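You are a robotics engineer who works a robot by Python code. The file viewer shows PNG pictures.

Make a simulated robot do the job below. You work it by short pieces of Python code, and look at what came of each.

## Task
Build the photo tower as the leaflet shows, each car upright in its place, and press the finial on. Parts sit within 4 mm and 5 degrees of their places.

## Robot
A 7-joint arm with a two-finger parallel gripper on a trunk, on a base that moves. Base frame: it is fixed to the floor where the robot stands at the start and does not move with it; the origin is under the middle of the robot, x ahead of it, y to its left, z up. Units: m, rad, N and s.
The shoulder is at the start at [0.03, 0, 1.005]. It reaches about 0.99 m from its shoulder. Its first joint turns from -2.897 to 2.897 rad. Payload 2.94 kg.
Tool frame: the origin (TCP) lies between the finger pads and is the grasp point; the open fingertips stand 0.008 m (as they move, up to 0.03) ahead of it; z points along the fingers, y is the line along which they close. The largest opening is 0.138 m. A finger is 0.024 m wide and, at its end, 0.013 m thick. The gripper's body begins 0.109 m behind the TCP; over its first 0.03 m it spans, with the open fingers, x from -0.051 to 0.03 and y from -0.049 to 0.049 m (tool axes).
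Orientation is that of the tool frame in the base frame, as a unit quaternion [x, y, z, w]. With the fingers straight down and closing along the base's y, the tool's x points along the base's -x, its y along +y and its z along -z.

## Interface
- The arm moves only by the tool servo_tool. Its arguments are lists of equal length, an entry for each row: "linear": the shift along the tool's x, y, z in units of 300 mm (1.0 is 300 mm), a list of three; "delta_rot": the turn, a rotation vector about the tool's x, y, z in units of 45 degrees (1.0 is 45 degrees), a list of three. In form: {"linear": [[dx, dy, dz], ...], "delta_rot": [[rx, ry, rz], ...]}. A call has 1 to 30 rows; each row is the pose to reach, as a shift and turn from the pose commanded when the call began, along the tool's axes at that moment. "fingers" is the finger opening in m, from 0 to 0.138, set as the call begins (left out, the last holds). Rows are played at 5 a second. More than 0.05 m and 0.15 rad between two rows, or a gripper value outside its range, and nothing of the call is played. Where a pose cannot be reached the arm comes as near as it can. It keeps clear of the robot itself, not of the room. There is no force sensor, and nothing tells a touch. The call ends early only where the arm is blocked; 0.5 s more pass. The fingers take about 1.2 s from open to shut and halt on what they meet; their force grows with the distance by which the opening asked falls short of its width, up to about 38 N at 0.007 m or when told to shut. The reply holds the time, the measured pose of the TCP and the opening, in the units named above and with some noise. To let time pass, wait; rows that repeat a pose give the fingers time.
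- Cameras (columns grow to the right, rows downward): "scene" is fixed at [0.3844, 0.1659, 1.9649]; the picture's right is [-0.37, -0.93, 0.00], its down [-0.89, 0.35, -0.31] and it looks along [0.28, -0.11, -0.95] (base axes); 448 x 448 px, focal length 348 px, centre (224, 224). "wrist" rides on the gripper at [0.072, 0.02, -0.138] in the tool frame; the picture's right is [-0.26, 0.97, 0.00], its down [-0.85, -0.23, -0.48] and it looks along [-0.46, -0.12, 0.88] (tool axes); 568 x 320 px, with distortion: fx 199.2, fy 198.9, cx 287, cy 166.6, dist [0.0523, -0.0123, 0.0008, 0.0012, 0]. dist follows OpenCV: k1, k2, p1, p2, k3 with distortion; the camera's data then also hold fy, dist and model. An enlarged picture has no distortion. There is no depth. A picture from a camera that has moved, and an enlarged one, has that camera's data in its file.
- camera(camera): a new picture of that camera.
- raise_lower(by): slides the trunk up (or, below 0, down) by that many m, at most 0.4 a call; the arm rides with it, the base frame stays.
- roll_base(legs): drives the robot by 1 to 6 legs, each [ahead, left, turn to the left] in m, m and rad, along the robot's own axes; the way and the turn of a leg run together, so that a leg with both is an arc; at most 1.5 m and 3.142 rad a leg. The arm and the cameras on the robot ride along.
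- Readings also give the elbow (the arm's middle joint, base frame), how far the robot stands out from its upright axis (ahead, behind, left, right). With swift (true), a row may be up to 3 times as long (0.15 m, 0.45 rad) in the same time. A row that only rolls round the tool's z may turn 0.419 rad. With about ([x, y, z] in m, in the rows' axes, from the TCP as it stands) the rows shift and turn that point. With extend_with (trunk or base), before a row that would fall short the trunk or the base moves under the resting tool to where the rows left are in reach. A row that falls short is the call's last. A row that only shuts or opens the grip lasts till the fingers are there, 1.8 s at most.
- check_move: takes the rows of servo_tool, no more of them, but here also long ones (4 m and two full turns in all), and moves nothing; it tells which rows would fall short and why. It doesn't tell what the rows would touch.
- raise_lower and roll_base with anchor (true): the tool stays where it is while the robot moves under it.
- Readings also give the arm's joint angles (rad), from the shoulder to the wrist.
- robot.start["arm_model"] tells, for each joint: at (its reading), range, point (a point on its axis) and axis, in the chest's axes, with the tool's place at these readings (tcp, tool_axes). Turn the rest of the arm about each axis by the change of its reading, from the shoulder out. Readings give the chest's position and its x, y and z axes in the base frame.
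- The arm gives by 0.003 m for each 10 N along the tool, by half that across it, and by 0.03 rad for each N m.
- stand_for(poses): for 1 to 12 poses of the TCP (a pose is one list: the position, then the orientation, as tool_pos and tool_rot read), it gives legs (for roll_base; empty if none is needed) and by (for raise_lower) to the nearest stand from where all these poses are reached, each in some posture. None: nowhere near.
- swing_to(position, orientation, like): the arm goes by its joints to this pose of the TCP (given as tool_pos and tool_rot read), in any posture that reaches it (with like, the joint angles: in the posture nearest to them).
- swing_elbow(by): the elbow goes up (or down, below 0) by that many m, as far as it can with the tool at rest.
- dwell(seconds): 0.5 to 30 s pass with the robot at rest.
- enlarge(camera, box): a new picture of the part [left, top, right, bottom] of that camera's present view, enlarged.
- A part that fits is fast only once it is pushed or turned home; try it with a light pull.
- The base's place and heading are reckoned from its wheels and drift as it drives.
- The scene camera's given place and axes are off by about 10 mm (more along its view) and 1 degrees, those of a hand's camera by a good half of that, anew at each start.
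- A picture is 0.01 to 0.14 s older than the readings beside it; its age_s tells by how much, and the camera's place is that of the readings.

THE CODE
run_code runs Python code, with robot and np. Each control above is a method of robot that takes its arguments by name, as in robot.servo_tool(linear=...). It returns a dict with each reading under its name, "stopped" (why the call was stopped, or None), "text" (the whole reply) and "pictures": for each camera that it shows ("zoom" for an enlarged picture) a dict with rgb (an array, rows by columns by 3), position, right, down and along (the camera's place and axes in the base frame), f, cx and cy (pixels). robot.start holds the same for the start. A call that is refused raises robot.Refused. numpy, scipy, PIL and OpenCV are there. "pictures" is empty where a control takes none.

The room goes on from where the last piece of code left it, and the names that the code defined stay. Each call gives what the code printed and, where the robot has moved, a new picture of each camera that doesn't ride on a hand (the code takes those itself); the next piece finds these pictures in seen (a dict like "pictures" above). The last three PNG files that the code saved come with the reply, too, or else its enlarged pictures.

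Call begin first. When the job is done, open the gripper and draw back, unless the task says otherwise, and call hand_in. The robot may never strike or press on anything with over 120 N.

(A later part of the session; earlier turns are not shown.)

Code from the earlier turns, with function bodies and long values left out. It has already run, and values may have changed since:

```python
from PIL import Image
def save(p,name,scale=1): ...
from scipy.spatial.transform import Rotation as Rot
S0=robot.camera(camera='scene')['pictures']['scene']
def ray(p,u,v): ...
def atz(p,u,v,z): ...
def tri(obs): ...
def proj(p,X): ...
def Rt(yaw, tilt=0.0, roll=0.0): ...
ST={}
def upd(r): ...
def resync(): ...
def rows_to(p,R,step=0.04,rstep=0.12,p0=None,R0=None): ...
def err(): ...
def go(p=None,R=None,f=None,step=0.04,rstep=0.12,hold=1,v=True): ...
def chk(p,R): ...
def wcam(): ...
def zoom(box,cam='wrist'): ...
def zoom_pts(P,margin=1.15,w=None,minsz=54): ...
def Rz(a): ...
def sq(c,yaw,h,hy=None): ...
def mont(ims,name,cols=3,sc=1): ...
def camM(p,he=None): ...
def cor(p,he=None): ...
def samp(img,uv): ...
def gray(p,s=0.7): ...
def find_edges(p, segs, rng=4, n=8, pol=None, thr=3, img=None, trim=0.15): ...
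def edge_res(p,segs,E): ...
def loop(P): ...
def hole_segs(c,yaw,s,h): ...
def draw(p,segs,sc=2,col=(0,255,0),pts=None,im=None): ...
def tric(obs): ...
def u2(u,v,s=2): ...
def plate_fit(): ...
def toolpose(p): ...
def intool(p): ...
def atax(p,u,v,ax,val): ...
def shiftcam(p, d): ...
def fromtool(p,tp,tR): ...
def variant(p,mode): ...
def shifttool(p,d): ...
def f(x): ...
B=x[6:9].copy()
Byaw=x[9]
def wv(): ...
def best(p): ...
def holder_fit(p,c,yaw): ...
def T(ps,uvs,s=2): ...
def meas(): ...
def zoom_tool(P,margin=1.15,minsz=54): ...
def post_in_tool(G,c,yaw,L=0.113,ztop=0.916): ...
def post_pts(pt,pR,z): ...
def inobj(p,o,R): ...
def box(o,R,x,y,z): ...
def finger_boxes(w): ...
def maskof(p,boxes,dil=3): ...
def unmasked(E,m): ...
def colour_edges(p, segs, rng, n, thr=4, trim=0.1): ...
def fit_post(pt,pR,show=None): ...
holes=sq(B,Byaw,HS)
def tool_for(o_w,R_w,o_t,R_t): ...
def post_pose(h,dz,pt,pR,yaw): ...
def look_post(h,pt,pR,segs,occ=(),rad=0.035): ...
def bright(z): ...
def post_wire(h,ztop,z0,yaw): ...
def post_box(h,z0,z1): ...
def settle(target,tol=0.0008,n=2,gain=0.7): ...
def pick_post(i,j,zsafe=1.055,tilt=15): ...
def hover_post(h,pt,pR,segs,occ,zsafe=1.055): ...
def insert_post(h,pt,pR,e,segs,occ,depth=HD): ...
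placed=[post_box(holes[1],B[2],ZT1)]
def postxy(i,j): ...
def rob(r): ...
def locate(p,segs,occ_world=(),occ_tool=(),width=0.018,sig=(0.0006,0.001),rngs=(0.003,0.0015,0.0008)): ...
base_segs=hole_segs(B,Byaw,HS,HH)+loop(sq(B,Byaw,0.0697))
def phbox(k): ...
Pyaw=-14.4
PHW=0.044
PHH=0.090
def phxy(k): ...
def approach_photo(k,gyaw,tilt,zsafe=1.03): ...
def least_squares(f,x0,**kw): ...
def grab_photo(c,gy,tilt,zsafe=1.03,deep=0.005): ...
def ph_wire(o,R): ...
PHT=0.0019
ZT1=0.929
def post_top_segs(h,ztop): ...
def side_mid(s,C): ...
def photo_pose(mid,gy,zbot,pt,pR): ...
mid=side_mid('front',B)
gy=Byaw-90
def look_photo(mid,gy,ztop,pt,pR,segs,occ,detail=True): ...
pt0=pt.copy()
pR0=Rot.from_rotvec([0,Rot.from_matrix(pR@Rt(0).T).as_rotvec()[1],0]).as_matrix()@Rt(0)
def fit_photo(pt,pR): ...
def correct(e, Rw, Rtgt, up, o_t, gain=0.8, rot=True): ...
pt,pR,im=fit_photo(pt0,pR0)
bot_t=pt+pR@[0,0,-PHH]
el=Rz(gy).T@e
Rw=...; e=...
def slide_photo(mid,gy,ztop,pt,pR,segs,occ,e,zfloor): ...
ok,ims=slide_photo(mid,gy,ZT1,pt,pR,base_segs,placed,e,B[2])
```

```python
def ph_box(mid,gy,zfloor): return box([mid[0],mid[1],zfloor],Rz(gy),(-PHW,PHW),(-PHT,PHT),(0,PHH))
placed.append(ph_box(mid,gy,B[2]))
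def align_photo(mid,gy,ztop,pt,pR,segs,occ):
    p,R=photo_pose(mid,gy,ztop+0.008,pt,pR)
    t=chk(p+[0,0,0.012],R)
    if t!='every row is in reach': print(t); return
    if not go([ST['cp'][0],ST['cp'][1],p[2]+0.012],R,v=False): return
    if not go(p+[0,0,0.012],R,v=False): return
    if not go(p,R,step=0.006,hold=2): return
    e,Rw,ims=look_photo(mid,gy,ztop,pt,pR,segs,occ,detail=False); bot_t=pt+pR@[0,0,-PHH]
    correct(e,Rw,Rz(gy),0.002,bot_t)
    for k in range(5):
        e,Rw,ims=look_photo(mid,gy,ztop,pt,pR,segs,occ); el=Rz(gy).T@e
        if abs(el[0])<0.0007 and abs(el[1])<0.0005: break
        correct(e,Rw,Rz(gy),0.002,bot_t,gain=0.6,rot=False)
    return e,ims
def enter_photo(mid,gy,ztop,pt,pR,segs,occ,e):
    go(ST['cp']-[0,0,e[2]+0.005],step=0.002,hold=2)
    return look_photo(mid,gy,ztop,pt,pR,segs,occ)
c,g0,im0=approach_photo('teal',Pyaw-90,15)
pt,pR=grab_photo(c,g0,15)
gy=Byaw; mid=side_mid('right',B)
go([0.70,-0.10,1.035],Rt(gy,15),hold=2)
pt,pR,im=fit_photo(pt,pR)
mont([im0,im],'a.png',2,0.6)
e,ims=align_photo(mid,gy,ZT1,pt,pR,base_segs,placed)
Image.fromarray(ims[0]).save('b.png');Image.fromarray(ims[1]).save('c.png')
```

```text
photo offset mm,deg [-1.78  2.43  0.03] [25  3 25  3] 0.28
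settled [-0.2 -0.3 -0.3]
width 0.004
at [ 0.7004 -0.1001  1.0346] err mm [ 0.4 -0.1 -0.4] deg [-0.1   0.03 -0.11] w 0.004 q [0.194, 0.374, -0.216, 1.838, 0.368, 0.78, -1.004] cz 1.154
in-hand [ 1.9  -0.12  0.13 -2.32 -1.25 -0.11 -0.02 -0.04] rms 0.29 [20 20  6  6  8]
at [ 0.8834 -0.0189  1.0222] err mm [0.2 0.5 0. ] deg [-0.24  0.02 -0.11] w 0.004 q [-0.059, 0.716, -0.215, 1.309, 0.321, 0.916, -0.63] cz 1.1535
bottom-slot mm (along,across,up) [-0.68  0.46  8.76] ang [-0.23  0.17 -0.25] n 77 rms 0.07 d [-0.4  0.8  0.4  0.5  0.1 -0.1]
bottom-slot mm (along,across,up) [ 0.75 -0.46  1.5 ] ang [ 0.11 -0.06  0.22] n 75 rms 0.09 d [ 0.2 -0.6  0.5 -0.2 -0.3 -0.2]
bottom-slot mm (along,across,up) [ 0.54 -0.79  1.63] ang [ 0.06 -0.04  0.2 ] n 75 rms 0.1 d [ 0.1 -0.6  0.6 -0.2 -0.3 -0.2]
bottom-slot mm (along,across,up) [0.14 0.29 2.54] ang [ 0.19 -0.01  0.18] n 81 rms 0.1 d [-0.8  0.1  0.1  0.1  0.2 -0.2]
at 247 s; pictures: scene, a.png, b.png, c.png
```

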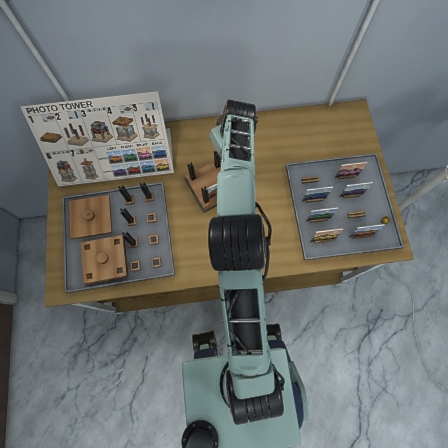

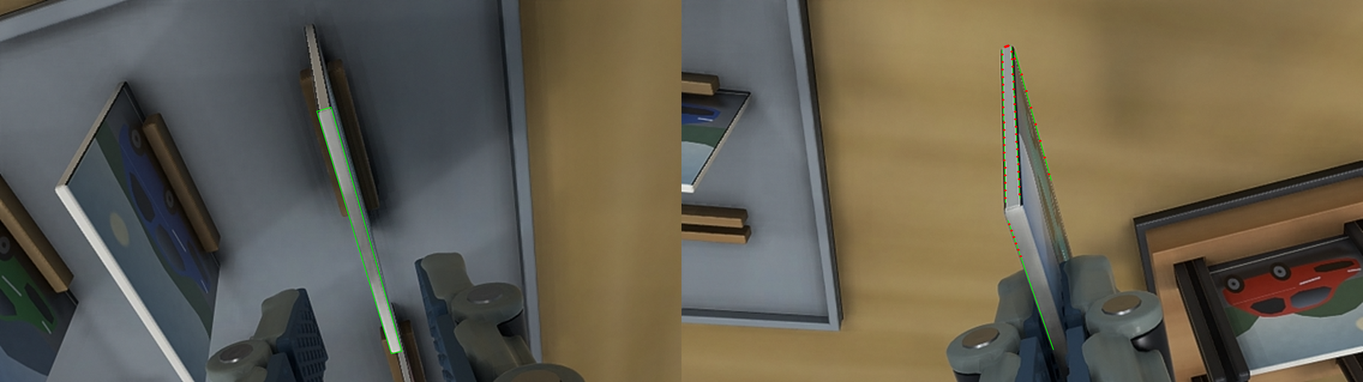

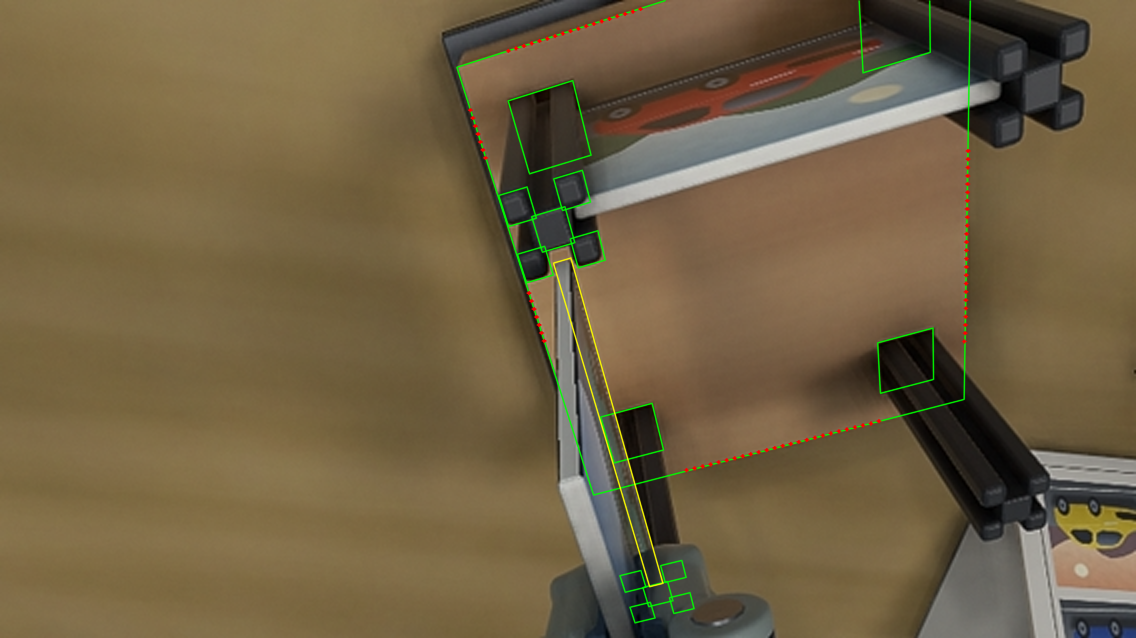

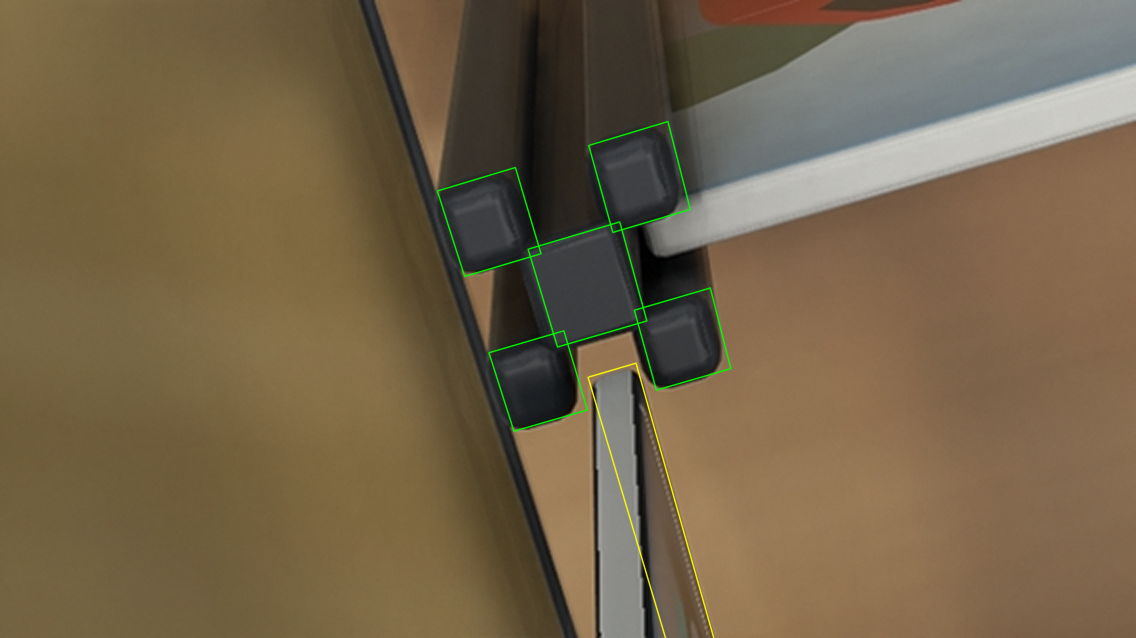

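```python
BIAS=np.array([0.0002,-0.00025,0])
def enter_photo(mid,gy,ztop,pt,pR,segs,occ,e):
    d=e-Rz(gy)@BIAS
    go(ST['cp']-np.r_[d[:2]*0.5,0],hold=0,v=False)
    go(ST['cp']-[0,0,e[2]+0.005],step=0.002,hold=2)
    return look_photo(mid,gy,ztop,pt,pR,segs,occ)
e,Rw,ims=enter_photo(mid,gy,ZT1,pt,pR,base_segs,placed,e)
Image.fromarray(ims[1]).save('b.png')
_=fit_photo(pt,pR)
```

```text
at [ 0.8843 -0.0184  1.0079] err mm [ 1.5  1.2 -0.8] deg [-0.13  0.13 -0.03] w 0.004 q [-0.047, 0.731, -0.202, 1.321, 0.33, 0.888, -0.648] cz 1.1535
bottom-slot mm (along,across,up) [-0.27 -0.04 -5.29] ang [ 0.06 -0.12  0.19] n 78 rms 0.07 d [-0.9 -0.3  0.9  0.1  0.2 -0.1]
in-hand [-0.3  -0.04  0.    2.54  0.12 -0.26 -0.03  0.09] rms 0.28 [19 20  7  6  7]
at 249 s; pictures: scene, b.png
```

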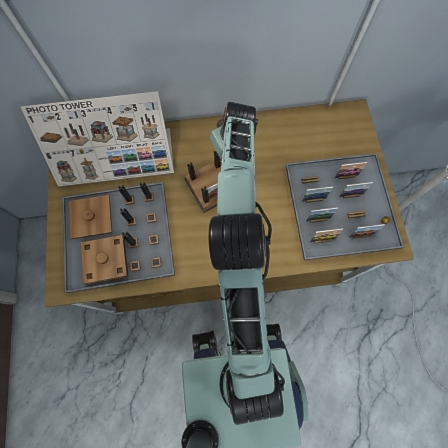

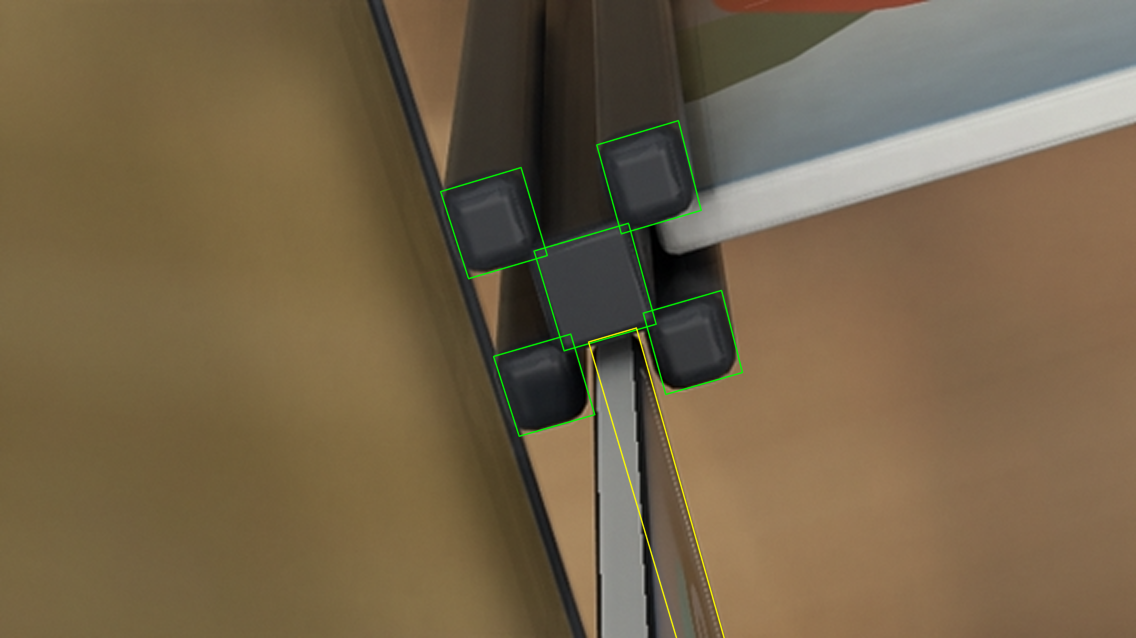

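```python
ok,ims=slide_photo(mid,gy,ZT1,pt,pR,base_segs,placed,e,B[2]); print(ok)
Image.fromarray(ims[-1]).save('a.png')
assert ok
placed.append(ph_box(mid,gy,B[2]))
go([0.80,-0.05,1.03],v=False)
c,g0,im0=approach_photo('yellow',Pyaw+90,10)
pt,pR=grab_photo(c,g0,10)
gy=Byaw-90; mid=side_mid('back',B)
go([0.66,-0.10,1.035],Rt(0,10),hold=2)
pt,pR,im=fit_photo(pt,pR)
go([0.72,-0.05,1.035],Rt(gy,10),v=False)
mont([im0,im],'b.png',2,0.6)
e,ims=align_photo(mid,gy,ZT1,pt,pR,base_segs,placed)
mont(ims[:2],'c.png',1,0.8)
```

```text
bottom-slot mm (along,across,up) [ -0.64  -0.61 -21.01] ang [ 0.07 -0.04  0.13] n 75 rms 0.07 d [-0.7 -0.2  0.6  0.   0.2  0.1]
bottom-slot mm (along,across,up) [ -0.24  -1.11 -43.84] ang [ 0.06 -0.07  0.13] n 67 rms 0.08 d [-0.3 -0.2  0.2 -0.1 -0.1 -0.2]
bottom-slot mm (along,across,up) [ -1.1    0.53 -70.62] ang [ 0.   -0.07  0.23] n 56 rms 0.04 d [-0.7  0.5  0.6  0.3  0.1  0.1]
bottom-slot mm (along,across,up) [  0.64  -0.06 -91.35] ang [ 0.   -0.06  0.27] n 51 rms 0.05 d [-0.7 -0.7  0.7 -0.   0.1  0.2]
at [ 0.8849 -0.0192  0.9171] err mm [ 1.4 -0.3 -0.5] deg [-0.13  0.13 -0.03] w 0.004 q [-0.021, 0.853, -0.155, 1.375, 0.358, 0.712, -0.693] cz 1.1535
bottom-slot mm (along,across,up) [  0.65  -0.13 -95.62] ang [ 0.09 -0.13  0.3 ] n 46 rms 0.04 d [-0.2 -0.1  0.6  0.1 -0.   0.1]
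True
photo offset mm,deg [-0.02 -1.57 -0.64] [11  0 10] 0.97
settled [-0.   0.3  0.2]
width 0.0039
at [ 0.6598 -0.1012  1.0344] err mm [-0.2 -1.2 -0.6] deg [-0.23  0.24 -0.02] w 0.0039 q [0.218, 0.321, -0.187, 1.899, 0.222, 0.799, -0.789] cz 1.1543
in-hand [ 0.83 -0.19  0.06 -0.08 -0.74 -0.52  0.39  0.  ] rms 0.52 [15 15  0  0  7]
at [0.9265 0.0364 1.0217] err mm [-1.  -0.2 -0.3] deg [-0.19  0.44 -0.1 ] w 0.0039 q [-0.295, 1.044, -0.454, 0.73, 0.222, 1.372, 1.222] cz 1.1531
bottom-slot mm (along,across,up) [ 0.44 -1.28  7.58] ang [-0.48 -0.11 -0.06] n 95 rms 0.09 d [ 0.7  0.3 -0.   0.2 -0.3 -0.2]
bottom-slot mm (along,across,up) [ 0.37 -0.86  1.44] ang [-0.36 -0.1  -0.39] n 95 rms 0.08 d [ 0.2  0.3 -0.   0.1 -0.1  0. ]
bottom-slot mm (along,across,up) [ 0.03 -0.92  1.59] ang [-0.31 -0.04 -0.37] n 95 rms 0.08 d [ 0.3  0.3 -0.   0.1 -0.1  0. ]
bottom-slot mm (along,across,up) [-0.18 -0.32  2.32] ang [-0.48  0.09 -0.34] n 95 rms 0.08 d [ 0.  -0.1  0.  -0.  -0.  -0.1]
at 283 s; pictures: scene, a.png, b.png, c.png
```

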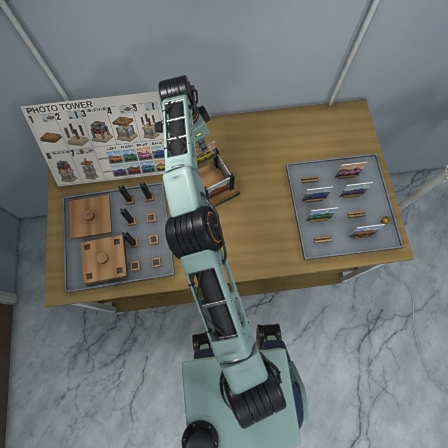

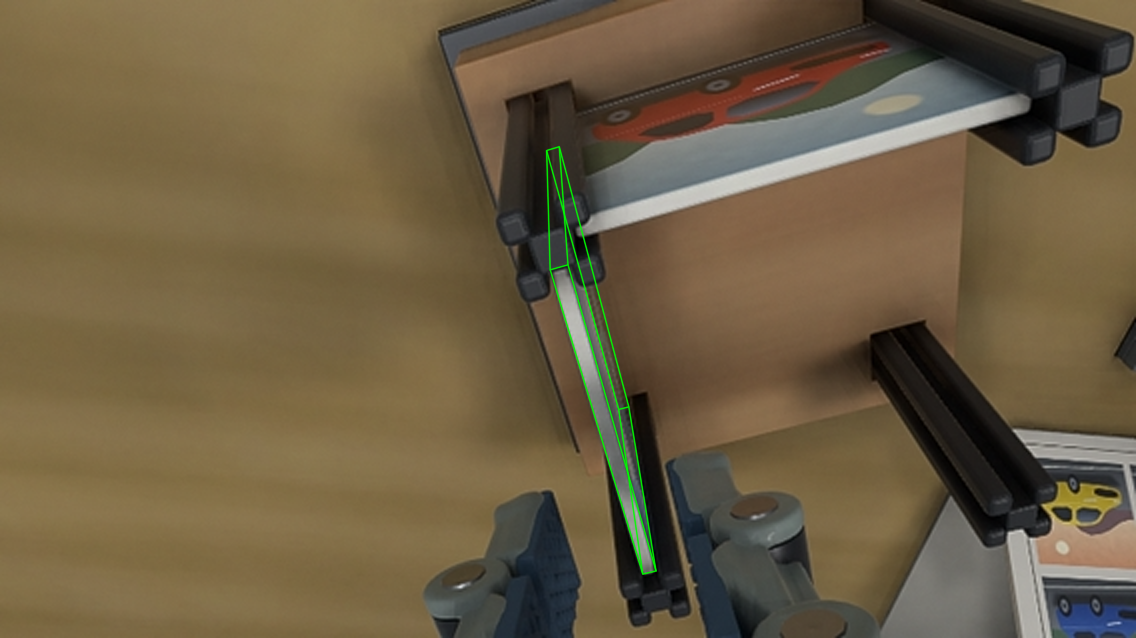

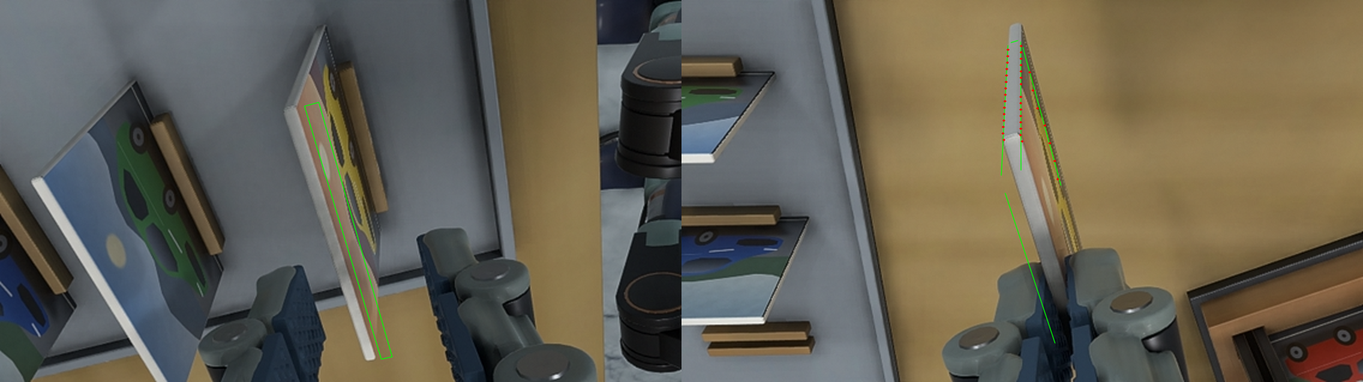

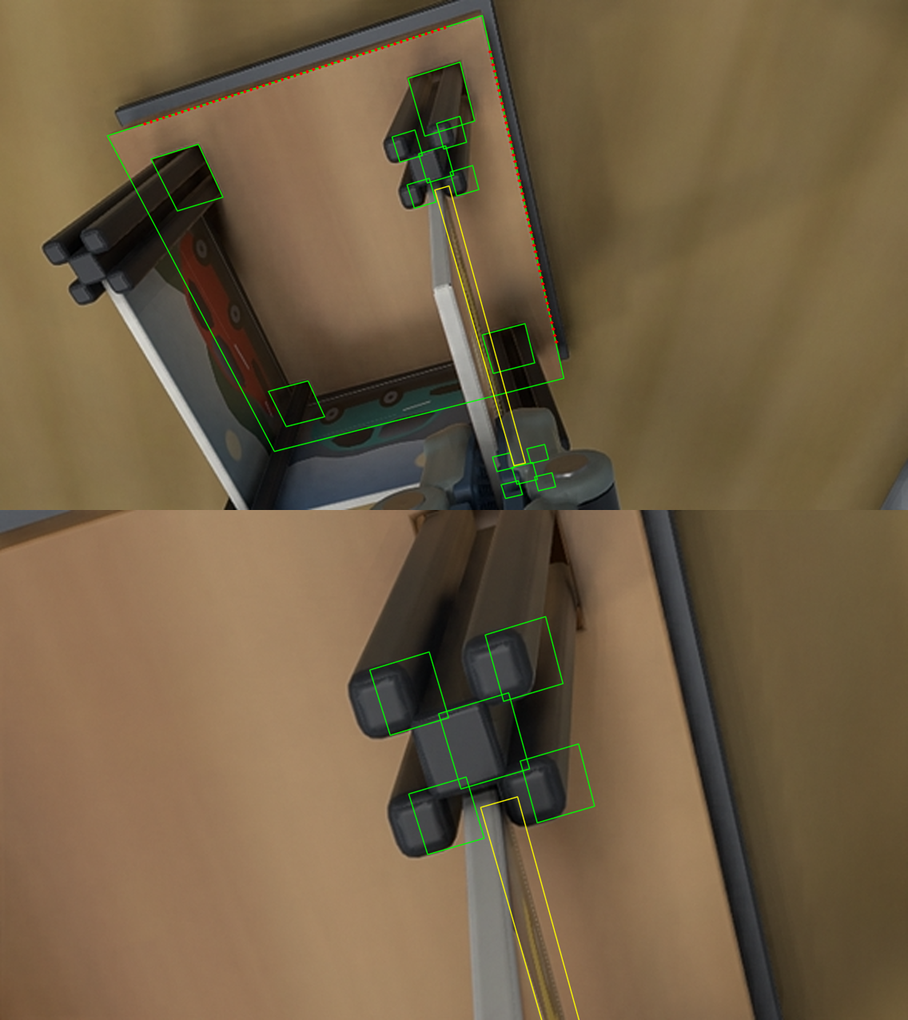

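```python
s=zoom([175,125,250,200],'scene')
go(ST['cp']+[0,0,0.025],step=0.005,hold=2)
e,Rw,ims=look_photo(mid,gy,ZT1,pt,pR,base_segs,placed)
z=zoom_tool(np.array(ph_wire(pt,pR)).reshape(-1,3),margin=1.2)
Image.fromarray(draw(intool(z),ph_wire(pt,pR))).save('a.png')
mont(ims[:2],'b.png',1,0.8)
s2=zoom([175,125,250,200],'scene'); mont([s,s2],'c.png',2,1.4)
```

```text
at [0.929  0.0374 1.0422] err mm [ 0.1  0.1 -0.2] deg [-0.11  0.02 -0.08] w 0.0039 q [-0.288, 1.026, -0.452, 0.7, 0.222, 1.405, 1.222] cz 1.1532
bottom-slot mm (along,across,up) [-0.8   2.   28.25] ang [ 0.34  0.1  -0.1 ] n 96 rms 0.08 d [ 0.3  0.4 -0.   0.2 -0.2 -0. ]
at 284 s; pictures: scene, a.png, b.png, c.png
```

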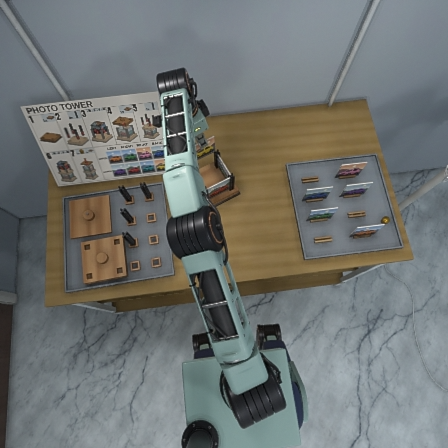

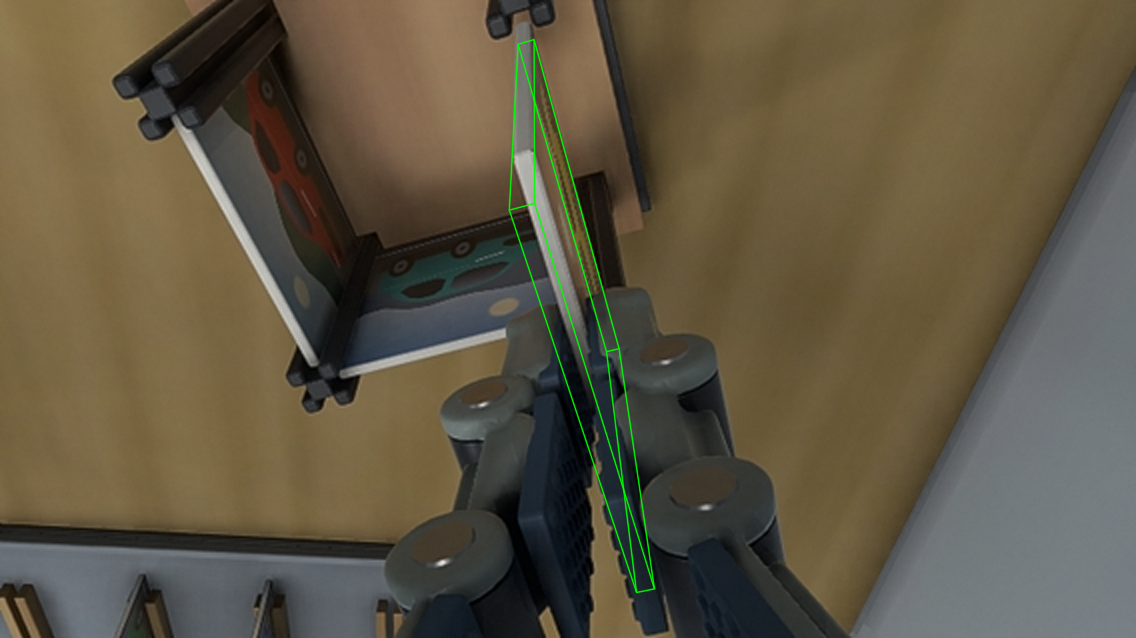

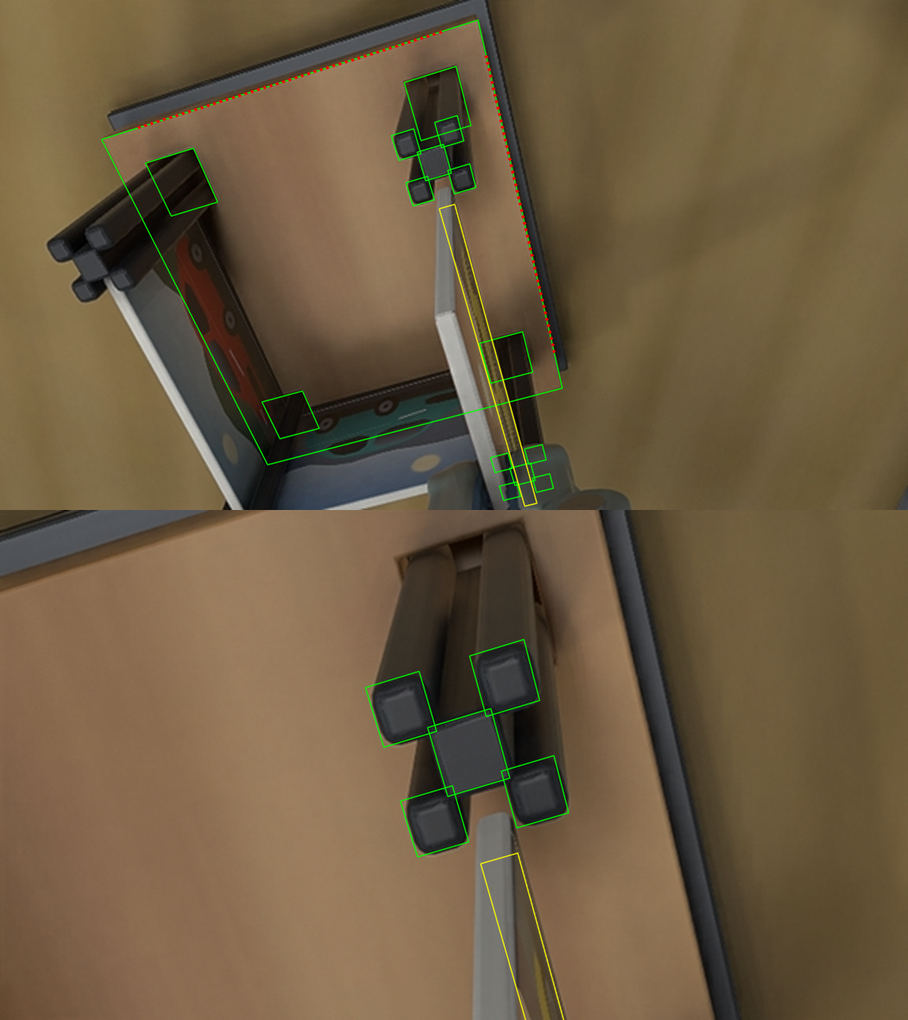

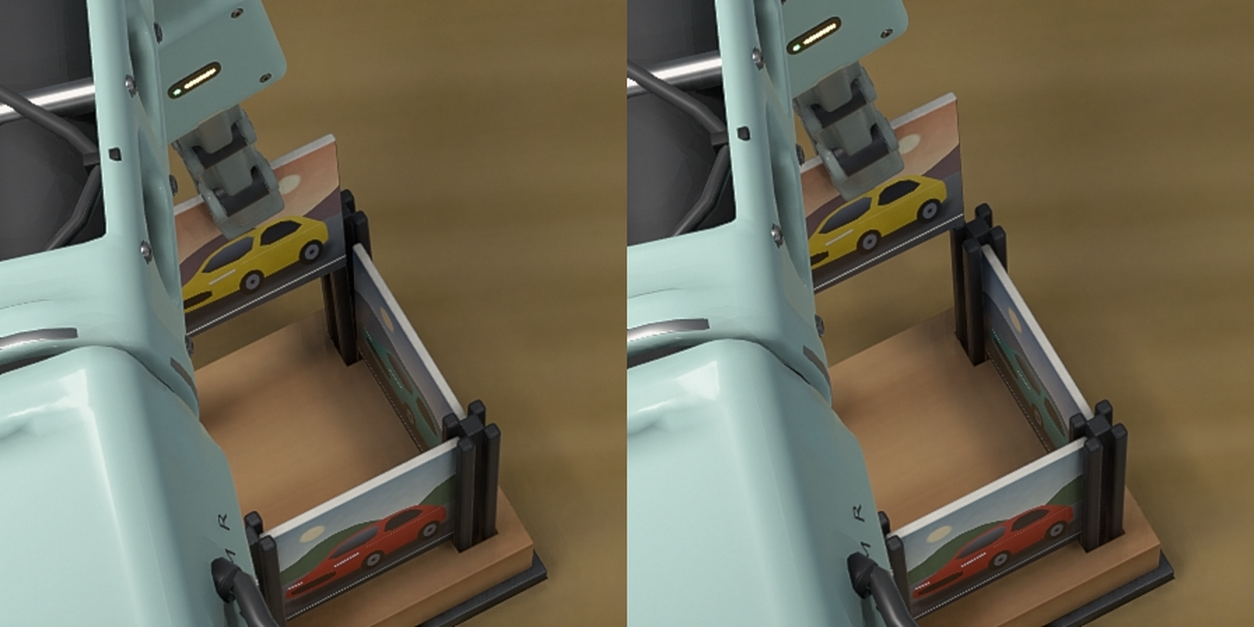

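```python
go(ST['cp']+[0,0,0.015],step=0.005,v=False)
go([0.74,-0.03,1.06],Rt(-45,10),hold=2)
zc=intool(z); zo=inobj(zc,pt,pR)
a=atax(zo,*u2(523,154),1,0); b=atax(zo,*u2(523,24),1,0); print(a,b,np.linalg.norm(a-b))
def f(x):
    o=pt+pR@[x[0],x[1],x[2]]; R=pR@Rot.from_rotvec([0,x[3],0]).as_matrix()
    uv=proj(zc,np.array([o+R@[-PHW,0,0],o+R@[-PHW,0,-PHH]]))
    return np.r_[(uv-np.array([u2(523,154),u2(523,24)])).ravel(),x[1]/0.0003,x[0]/0.003,x[3]/0.03]
s=least_squares(f,[0,0,-0.015,0],x_scale=1e-3); print(s.x,s.fun); x=s.x
ptn=pt+pR@x[:3]; pRn=pR@Rot.from_rotvec([0,x[3],0]).as_matrix()
z=zoom_tool(np.array(ph_wire(ptn,pRn)).reshape(-1,3),margin=1.1)
Image.fromarray(draw(intool(z),ph_wire(ptn,pRn))).save('a.png'); save(z,'b.png',2)
s2=zoom([275,140,415,270],'scene'); save(s2,'c.png',2)
```

```text
at [ 0.7413 -0.0289  1.0607] err mm [1.3 1.1 0.7] deg [-0.2   0.03  0.14] w 0.0039 q [-0.243, 0.391, -0.408, 1.74, 0.103, 0.878, 0.346] cz 1.155
[-0.0439  0.     -0.0206] [-0.0463  0.     -0.0967] 0.07614655887796942
[-0.0001 -0.0001 -0.0197 -0.0079] [-0.5958  0.2205  1.6574 -0.5051 -0.4657 -0.0308 -0.2644]
at 287 s; pictures: scene, a.png, b.png, c.png
```

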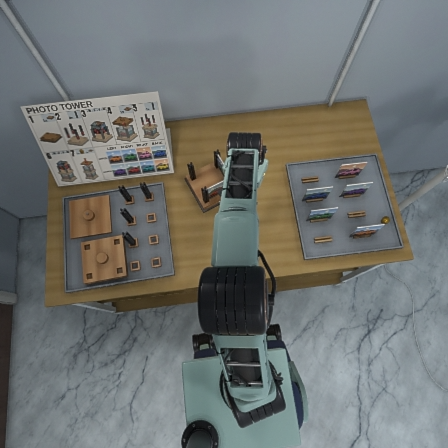

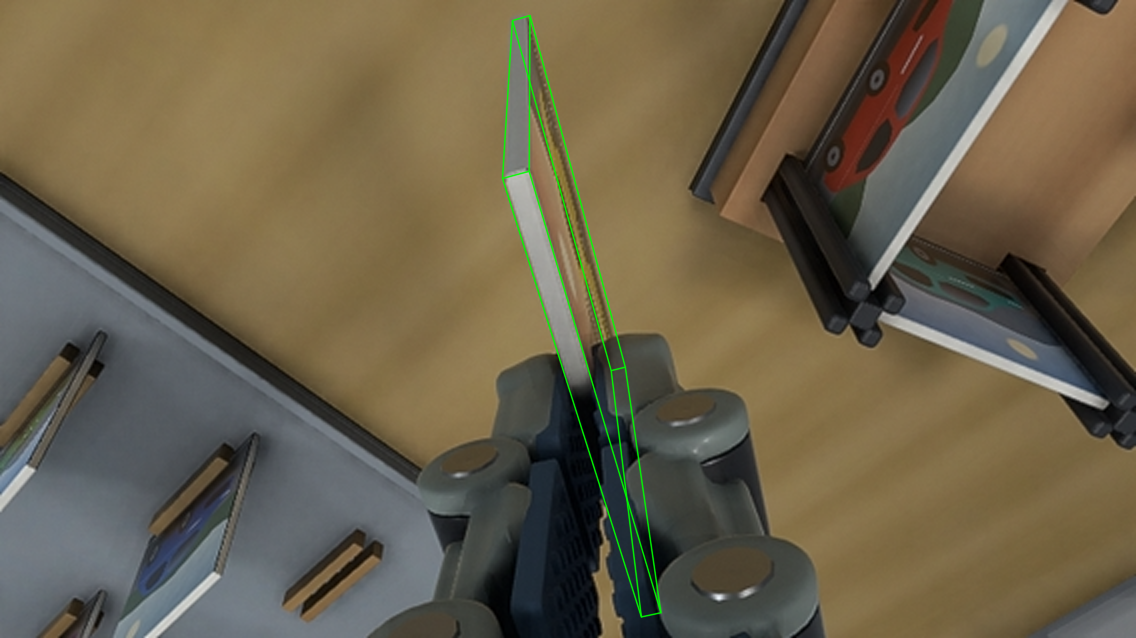

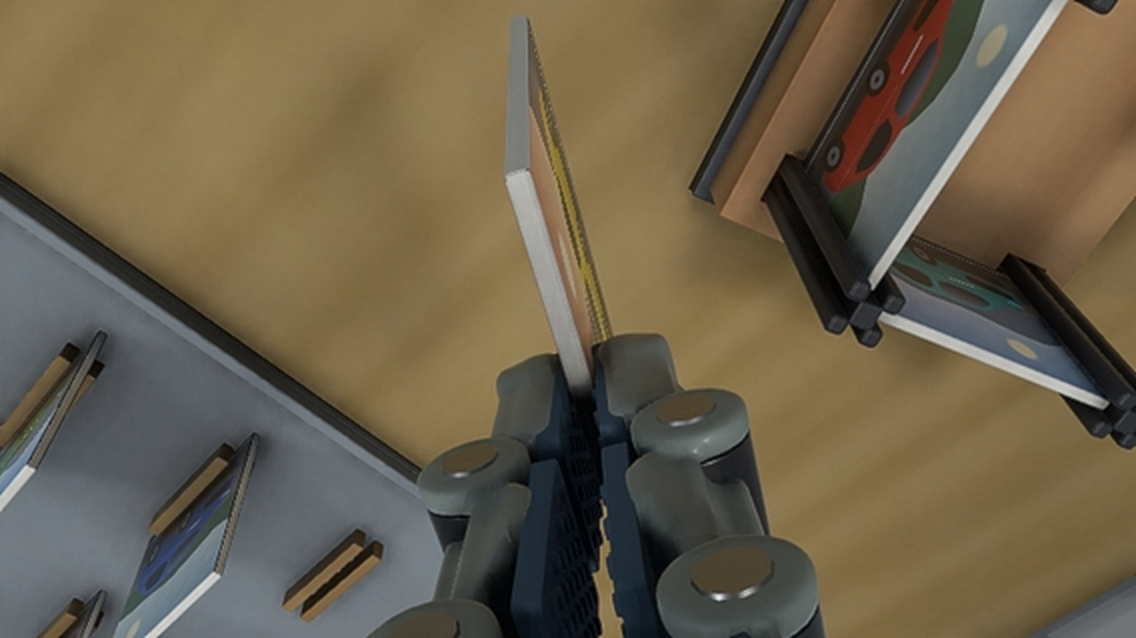

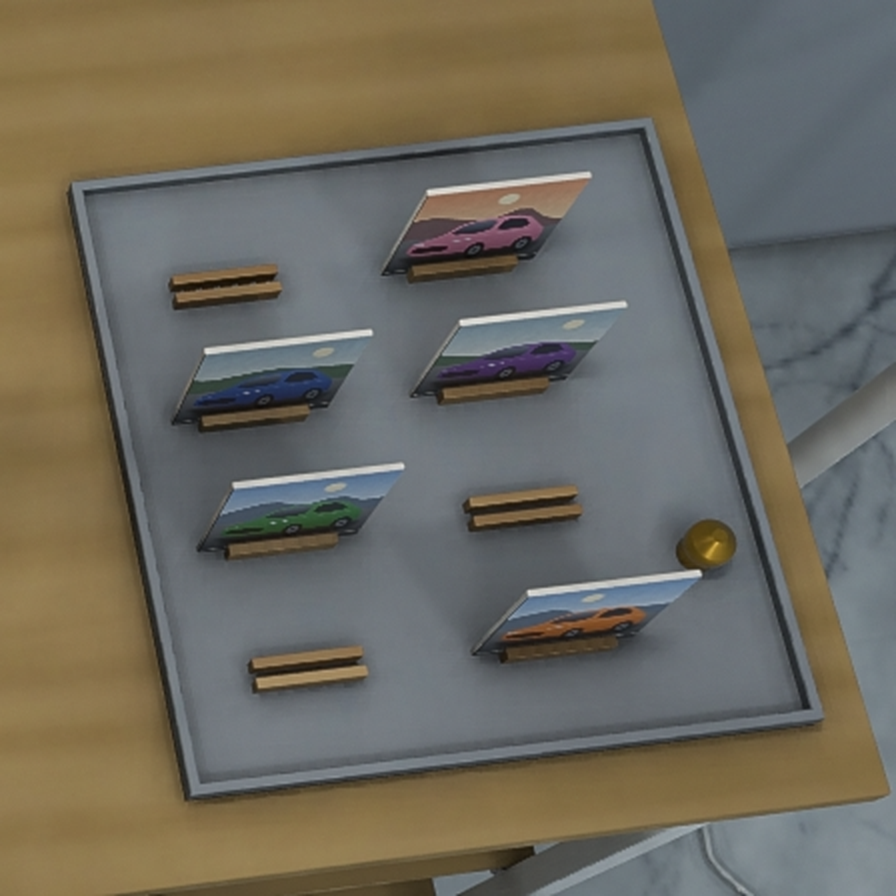

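```python
pt,pR,im=fit_photo(ptn,pRn)
go([0.72,-0.12,1.06],Rt(Byaw-90,10),hold=2)
SZ1=zoom([178,145,253,220],'scene'); SZ2=zoom([105,200,180,275],'scene')
pp,RR=meas(); o=pp+RR@pt
uv=proj(S0,o+[0,0,-0.045])[0]; SZ3=zoom([uv[0]-37,uv[1]-37,uv[0]+38,uv[1]+38],'scene')
save(SZ1,'a.png',2);save(SZ2,'b.png',2);save(SZ3,'c.png',2)
```

```text
in-hand [-0.32  0.22  0.01 -6.62  1.42 -1.27  0.42  0.17] rms 0.27 [20 20 15  6  8]
at [ 0.7221 -0.119   1.0619] err mm [2.1 1.  1.9] deg [-0.17  0.19 -0.05] w 0.0039 q [-0.202, 0.524, -0.578, 1.588, 0.161, 0.998, 0.82] cz 1.155
at 289 s; pictures: scene, a.png, b.png, c.png
```

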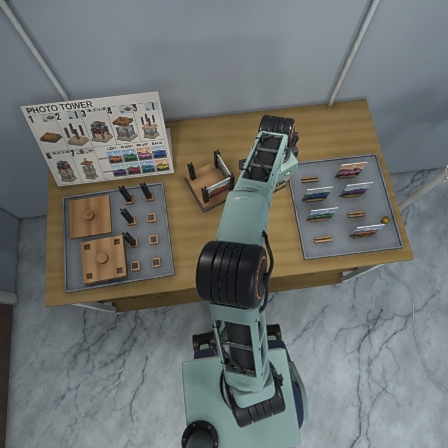

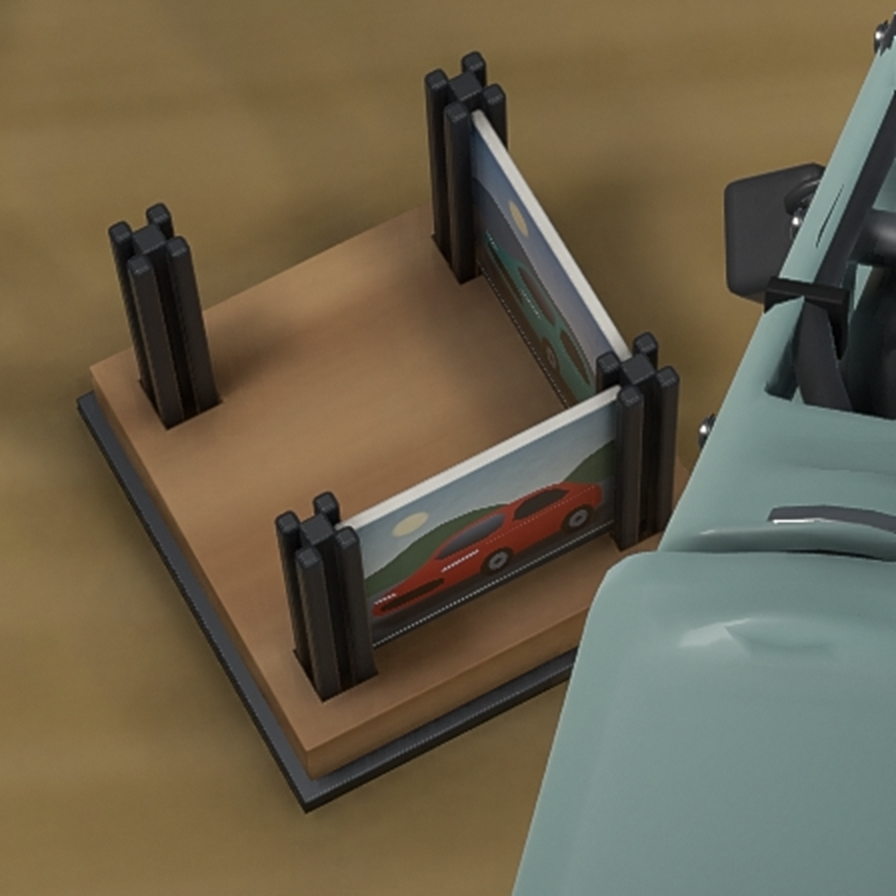

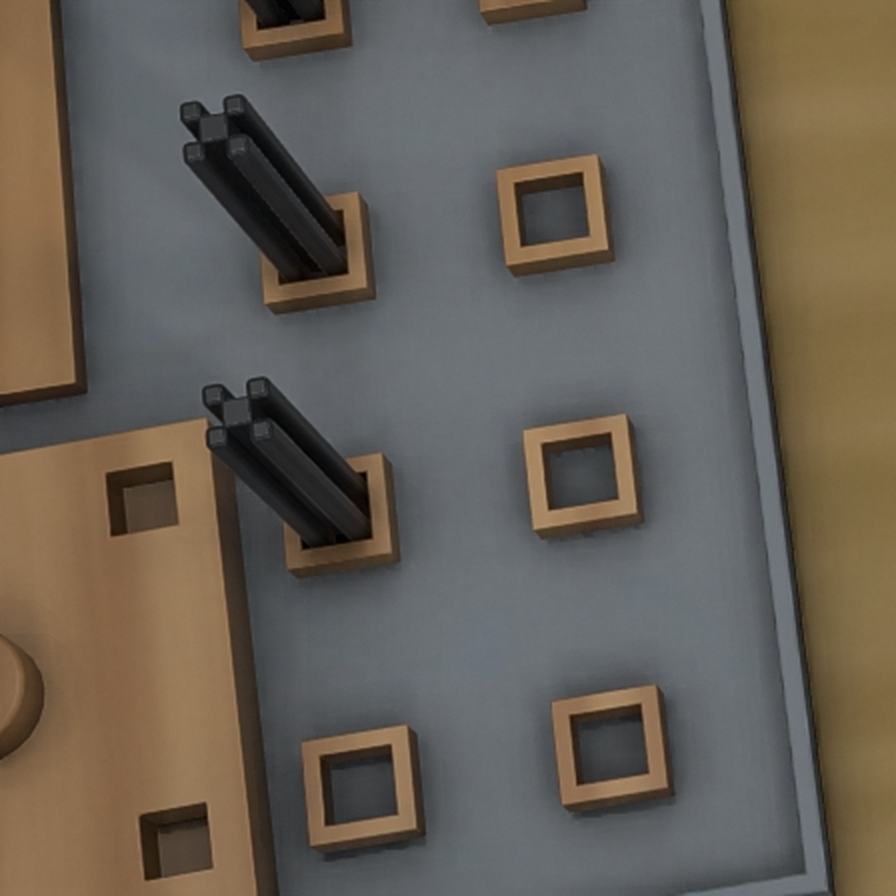

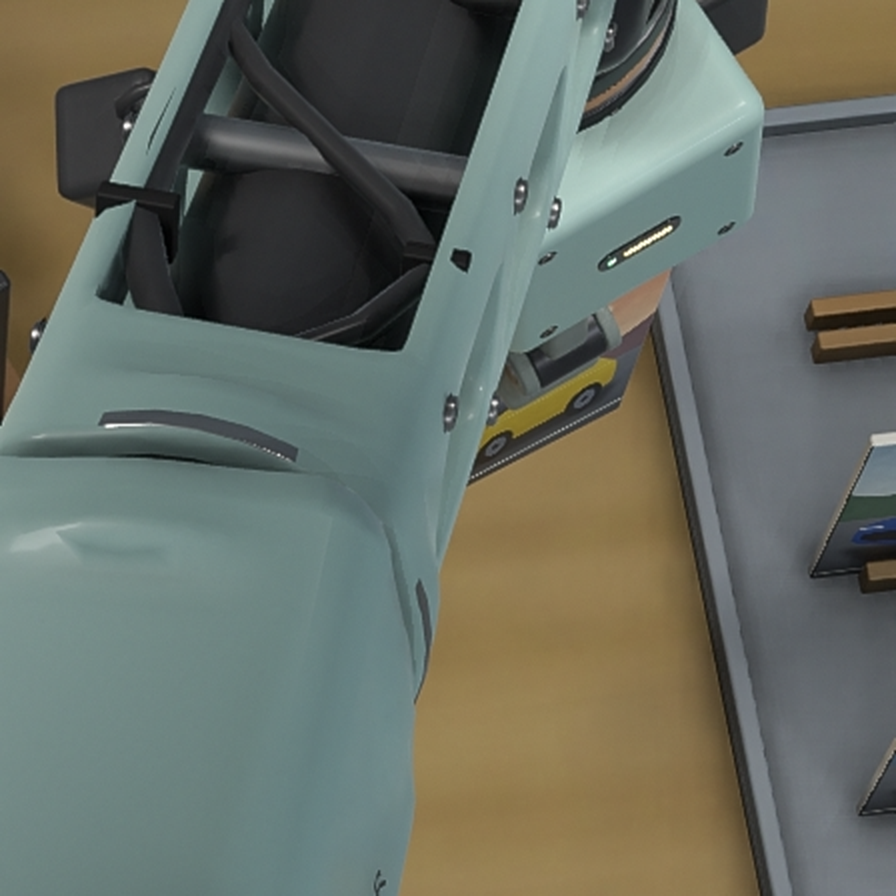

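```python
cs=sq(B,Byaw,0.0697)
SO=[(SZ1,u2(149,239),np.r_[holes[2][:2],ZT1]),(SZ1,u2(465,87),np.r_[holes[1][:2],ZT1]),(SZ1,u2(637,370),np.r_[holes[0][:2],ZT1]),(SZ1,u2(316,529),np.r_[holes[3][:2],ZT1]),
(SZ1,u2(91,366),cs[2]),(SZ1,u2(307,749),cs[3]),
(SZ2,u2(610,745.5),postxy(0,0)+[0,0,0.8143]),(SZ2,u2(580.5,472.5),postxy(1,0)+[0,0,0.8143]),(SZ2,u2(552.5,211),postxy(2,0)+[0,0,0.8143]),(SZ2,u2(360,786.5),postxy(0,1)+[0,0,0.8143]),
(SZ2,u2(236,411),postxy(1,1)+[0,0,0.916]),(SZ2,u2(214,128),postxy(2,1)+[0,0,0.916])]
def f(x): return np.concatenate([(proj(cor(p,x),X)[0]-uv) for p,uv,X in SO]+[x[:3]/0.02,x[3:]/0.015])
s=least_squares(f,np.zeros(6),x_scale=1e-3); SHE=s.x; print(SHE,s.fun.round(1))
def szoom(X,half=37):
    uv=proj(cor(S0,SHE),X)[0]; return cor(zoom([uv[0]-half,uv[1]-half,uv[0]+half+1,uv[1]+half+1],'scene'),SHE)
p,R=photo_pose(mid,gy,ZT1+0.02,pt,pR); print(chk(p,R))
go([ST['cp'][0],ST['cp'][1],p[2]+0.003],R,v=False); go(p+[0,0,0.003],R,v=False); go(p,R,hold=2)
e,Rw,ims=look_photo(mid,gy,ZT1,pt,pR,base_segs,placed)
bot=np.r_[mid[:2],ZT1]+e; o=bot+Rw@[0,0,PHH]
s=szoom(bot+[0,0,0.02])
W=[]
for h_ in holes: W+=loop(sq([h_[0],h_[1],ZT1],Byaw,0.0036))
Image.fromarray(draw(s,ph_wire(o,Rw)+W)).save('a.png'); save(s,'b.png',2)
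```

```text
[ 0.0034 -0.007  -0.0012 -0.0041  0.0112  0.0023] [ 0.9 -0.2  0.9 -0.3  0.1 -0.7 -0.2 -0.5 -0.3 -0.6 -0.8  0.3 -0.8 -1.4 -0.1  0.6  0.4  2.2 -0.8 -1.8  0.2  0.5  0.3  2.   0.2 -0.4 -0.1 -0.3  0.7  0.2]
every row is in reach
at [0.9275 0.037  1.0517] err mm [ 0.2  0.9 -1.9] deg [-0.3  -0.26 -0.08] w 0.0039 q [-0.293, 1.016, -0.473, 0.7, 0.239, 1.417, 1.21] cz 1.1543
bottom-slot mm (along,across,up) [-0.15  0.26 18.56] ang [ 0.15 -0.33 -0.06] n 96 rms 0.08 d [-0.7 -0.1 -0.  -0.1  0.4  0.1]
at 292 s; pictures: scene, a.png, b.png
```

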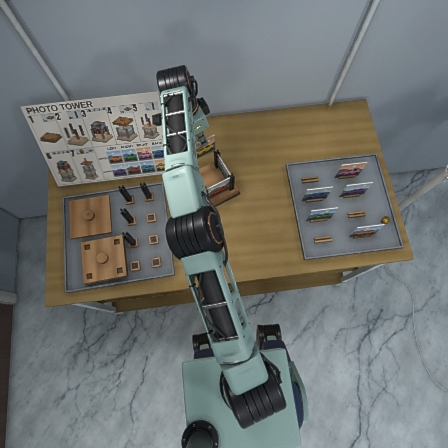

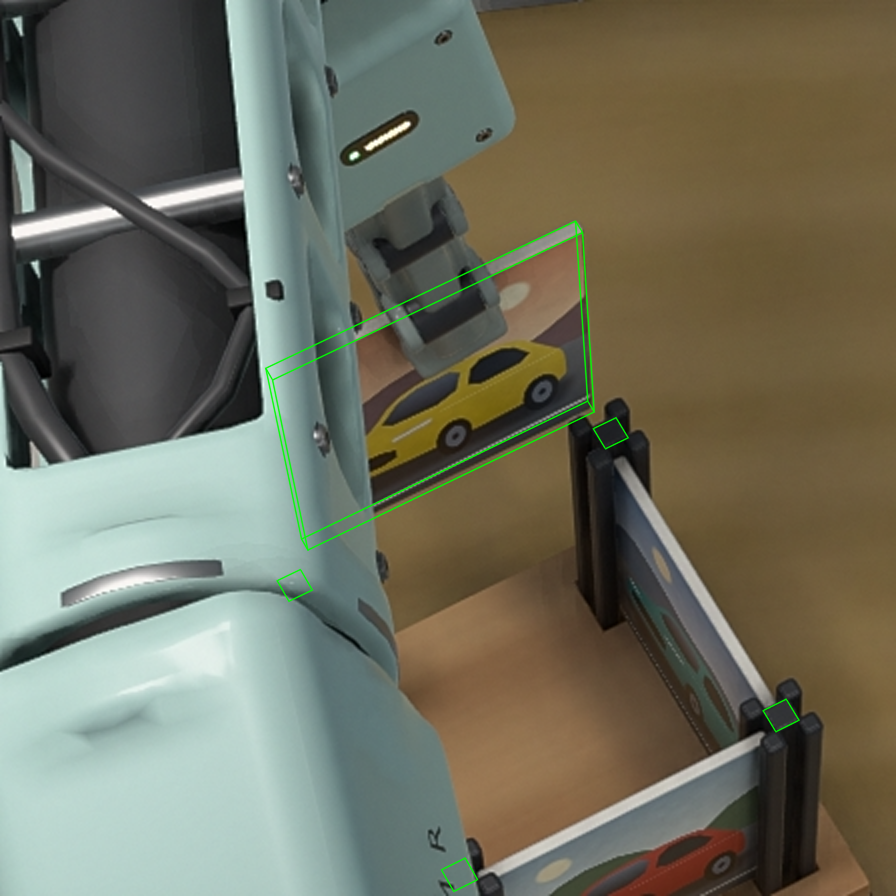

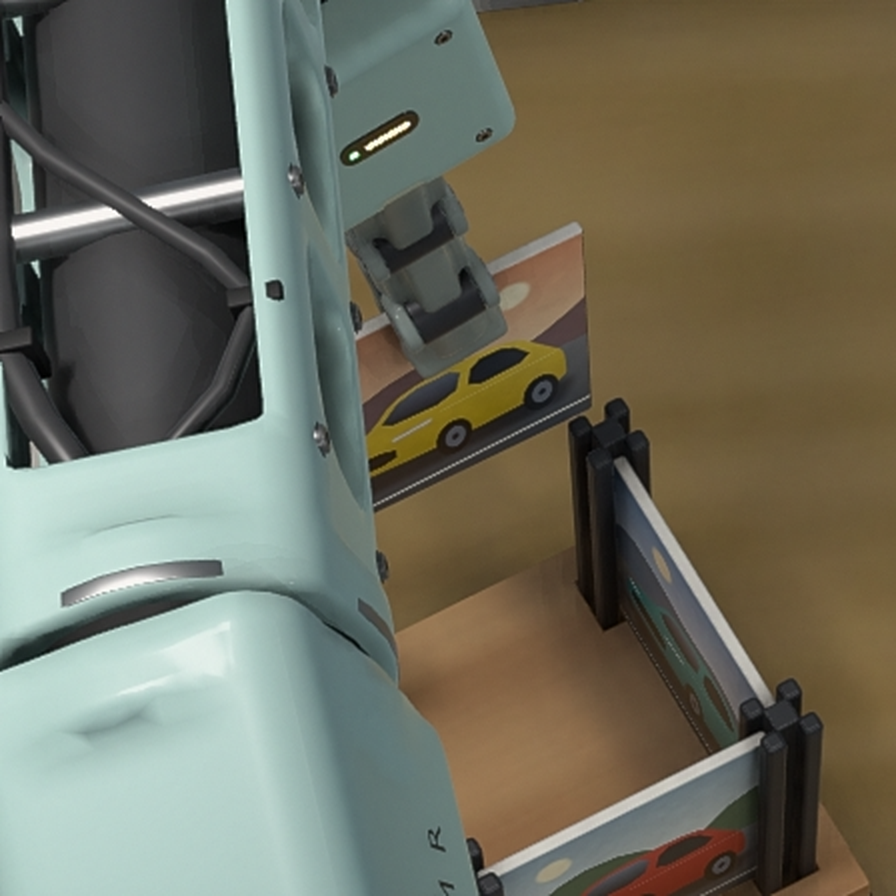

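```python
e,ims=align_photo(mid,gy,ZT1,pt,pR,base_segs,placed)
im1=ims[1]
e,Rw,ims=enter_photo(mid,gy,ZT1,pt,pR,base_segs,placed,e)
mont([im1,ims[1]],'a.png',1,0.8)
def scene_check(mid,ztop,e,Rw,name='b.png'):
    bot=np.r_[mid[:2],ztop]+e; o=bot+Rw@[0,0,PHH]; s=szoom(bot+[0,0,0.02]); W=[]
    for h_ in holes: W+=loop(sq([h_[0],h_[1],ztop],Byaw,0.0036))
    mont([draw(s,ph_wire(o,Rw)+W,sc=1),s],name,2,1.4)
scene_check(mid,ZT1,e,Rw)
```

```text
at [0.9264 0.037  1.0401] err mm [-0.9  0.9 -1.5] deg [-0.3  -0.26 -0.08] w 0.0039 q [-0.302, 1.012, -0.471, 0.74, 0.239, 1.381, 1.208] cz 1.1543
bottom-slot mm (along,across,up) [-0.21 -0.73  5.83] ang [ 0.07 -0.3   0.01] n 96 rms 0.09 d [ 0.1 -0.2  0.  -0.1 -0.1 -0.2]
bottom-slot mm (along,across,up) [0.16 0.47 4.38] ang [ 0.11 -0.3   0.01] n 97 rms 0.1 d [-0.  -0.4  0.4 -0.2  0.1  0. ]
at [0.9281 0.0367 1.0285] err mm [0.4 1.2 0.1] deg [-0.54 -0.34 -0.07] w 0.0039 q [-0.302, 1.023, -0.469, 0.756, 0.239, 1.354, 1.208] cz 1.1543
bottom-slot mm (along,across,up) [ 0.63  0.16 -5.05] ang [ 0.07 -0.31 -0.03] n 96 rms 0.08 d [-0.8 -0.1 -0.  -0.1  0.4 -0. ]
at 296 s; pictures: scene, a.png, b.png
```

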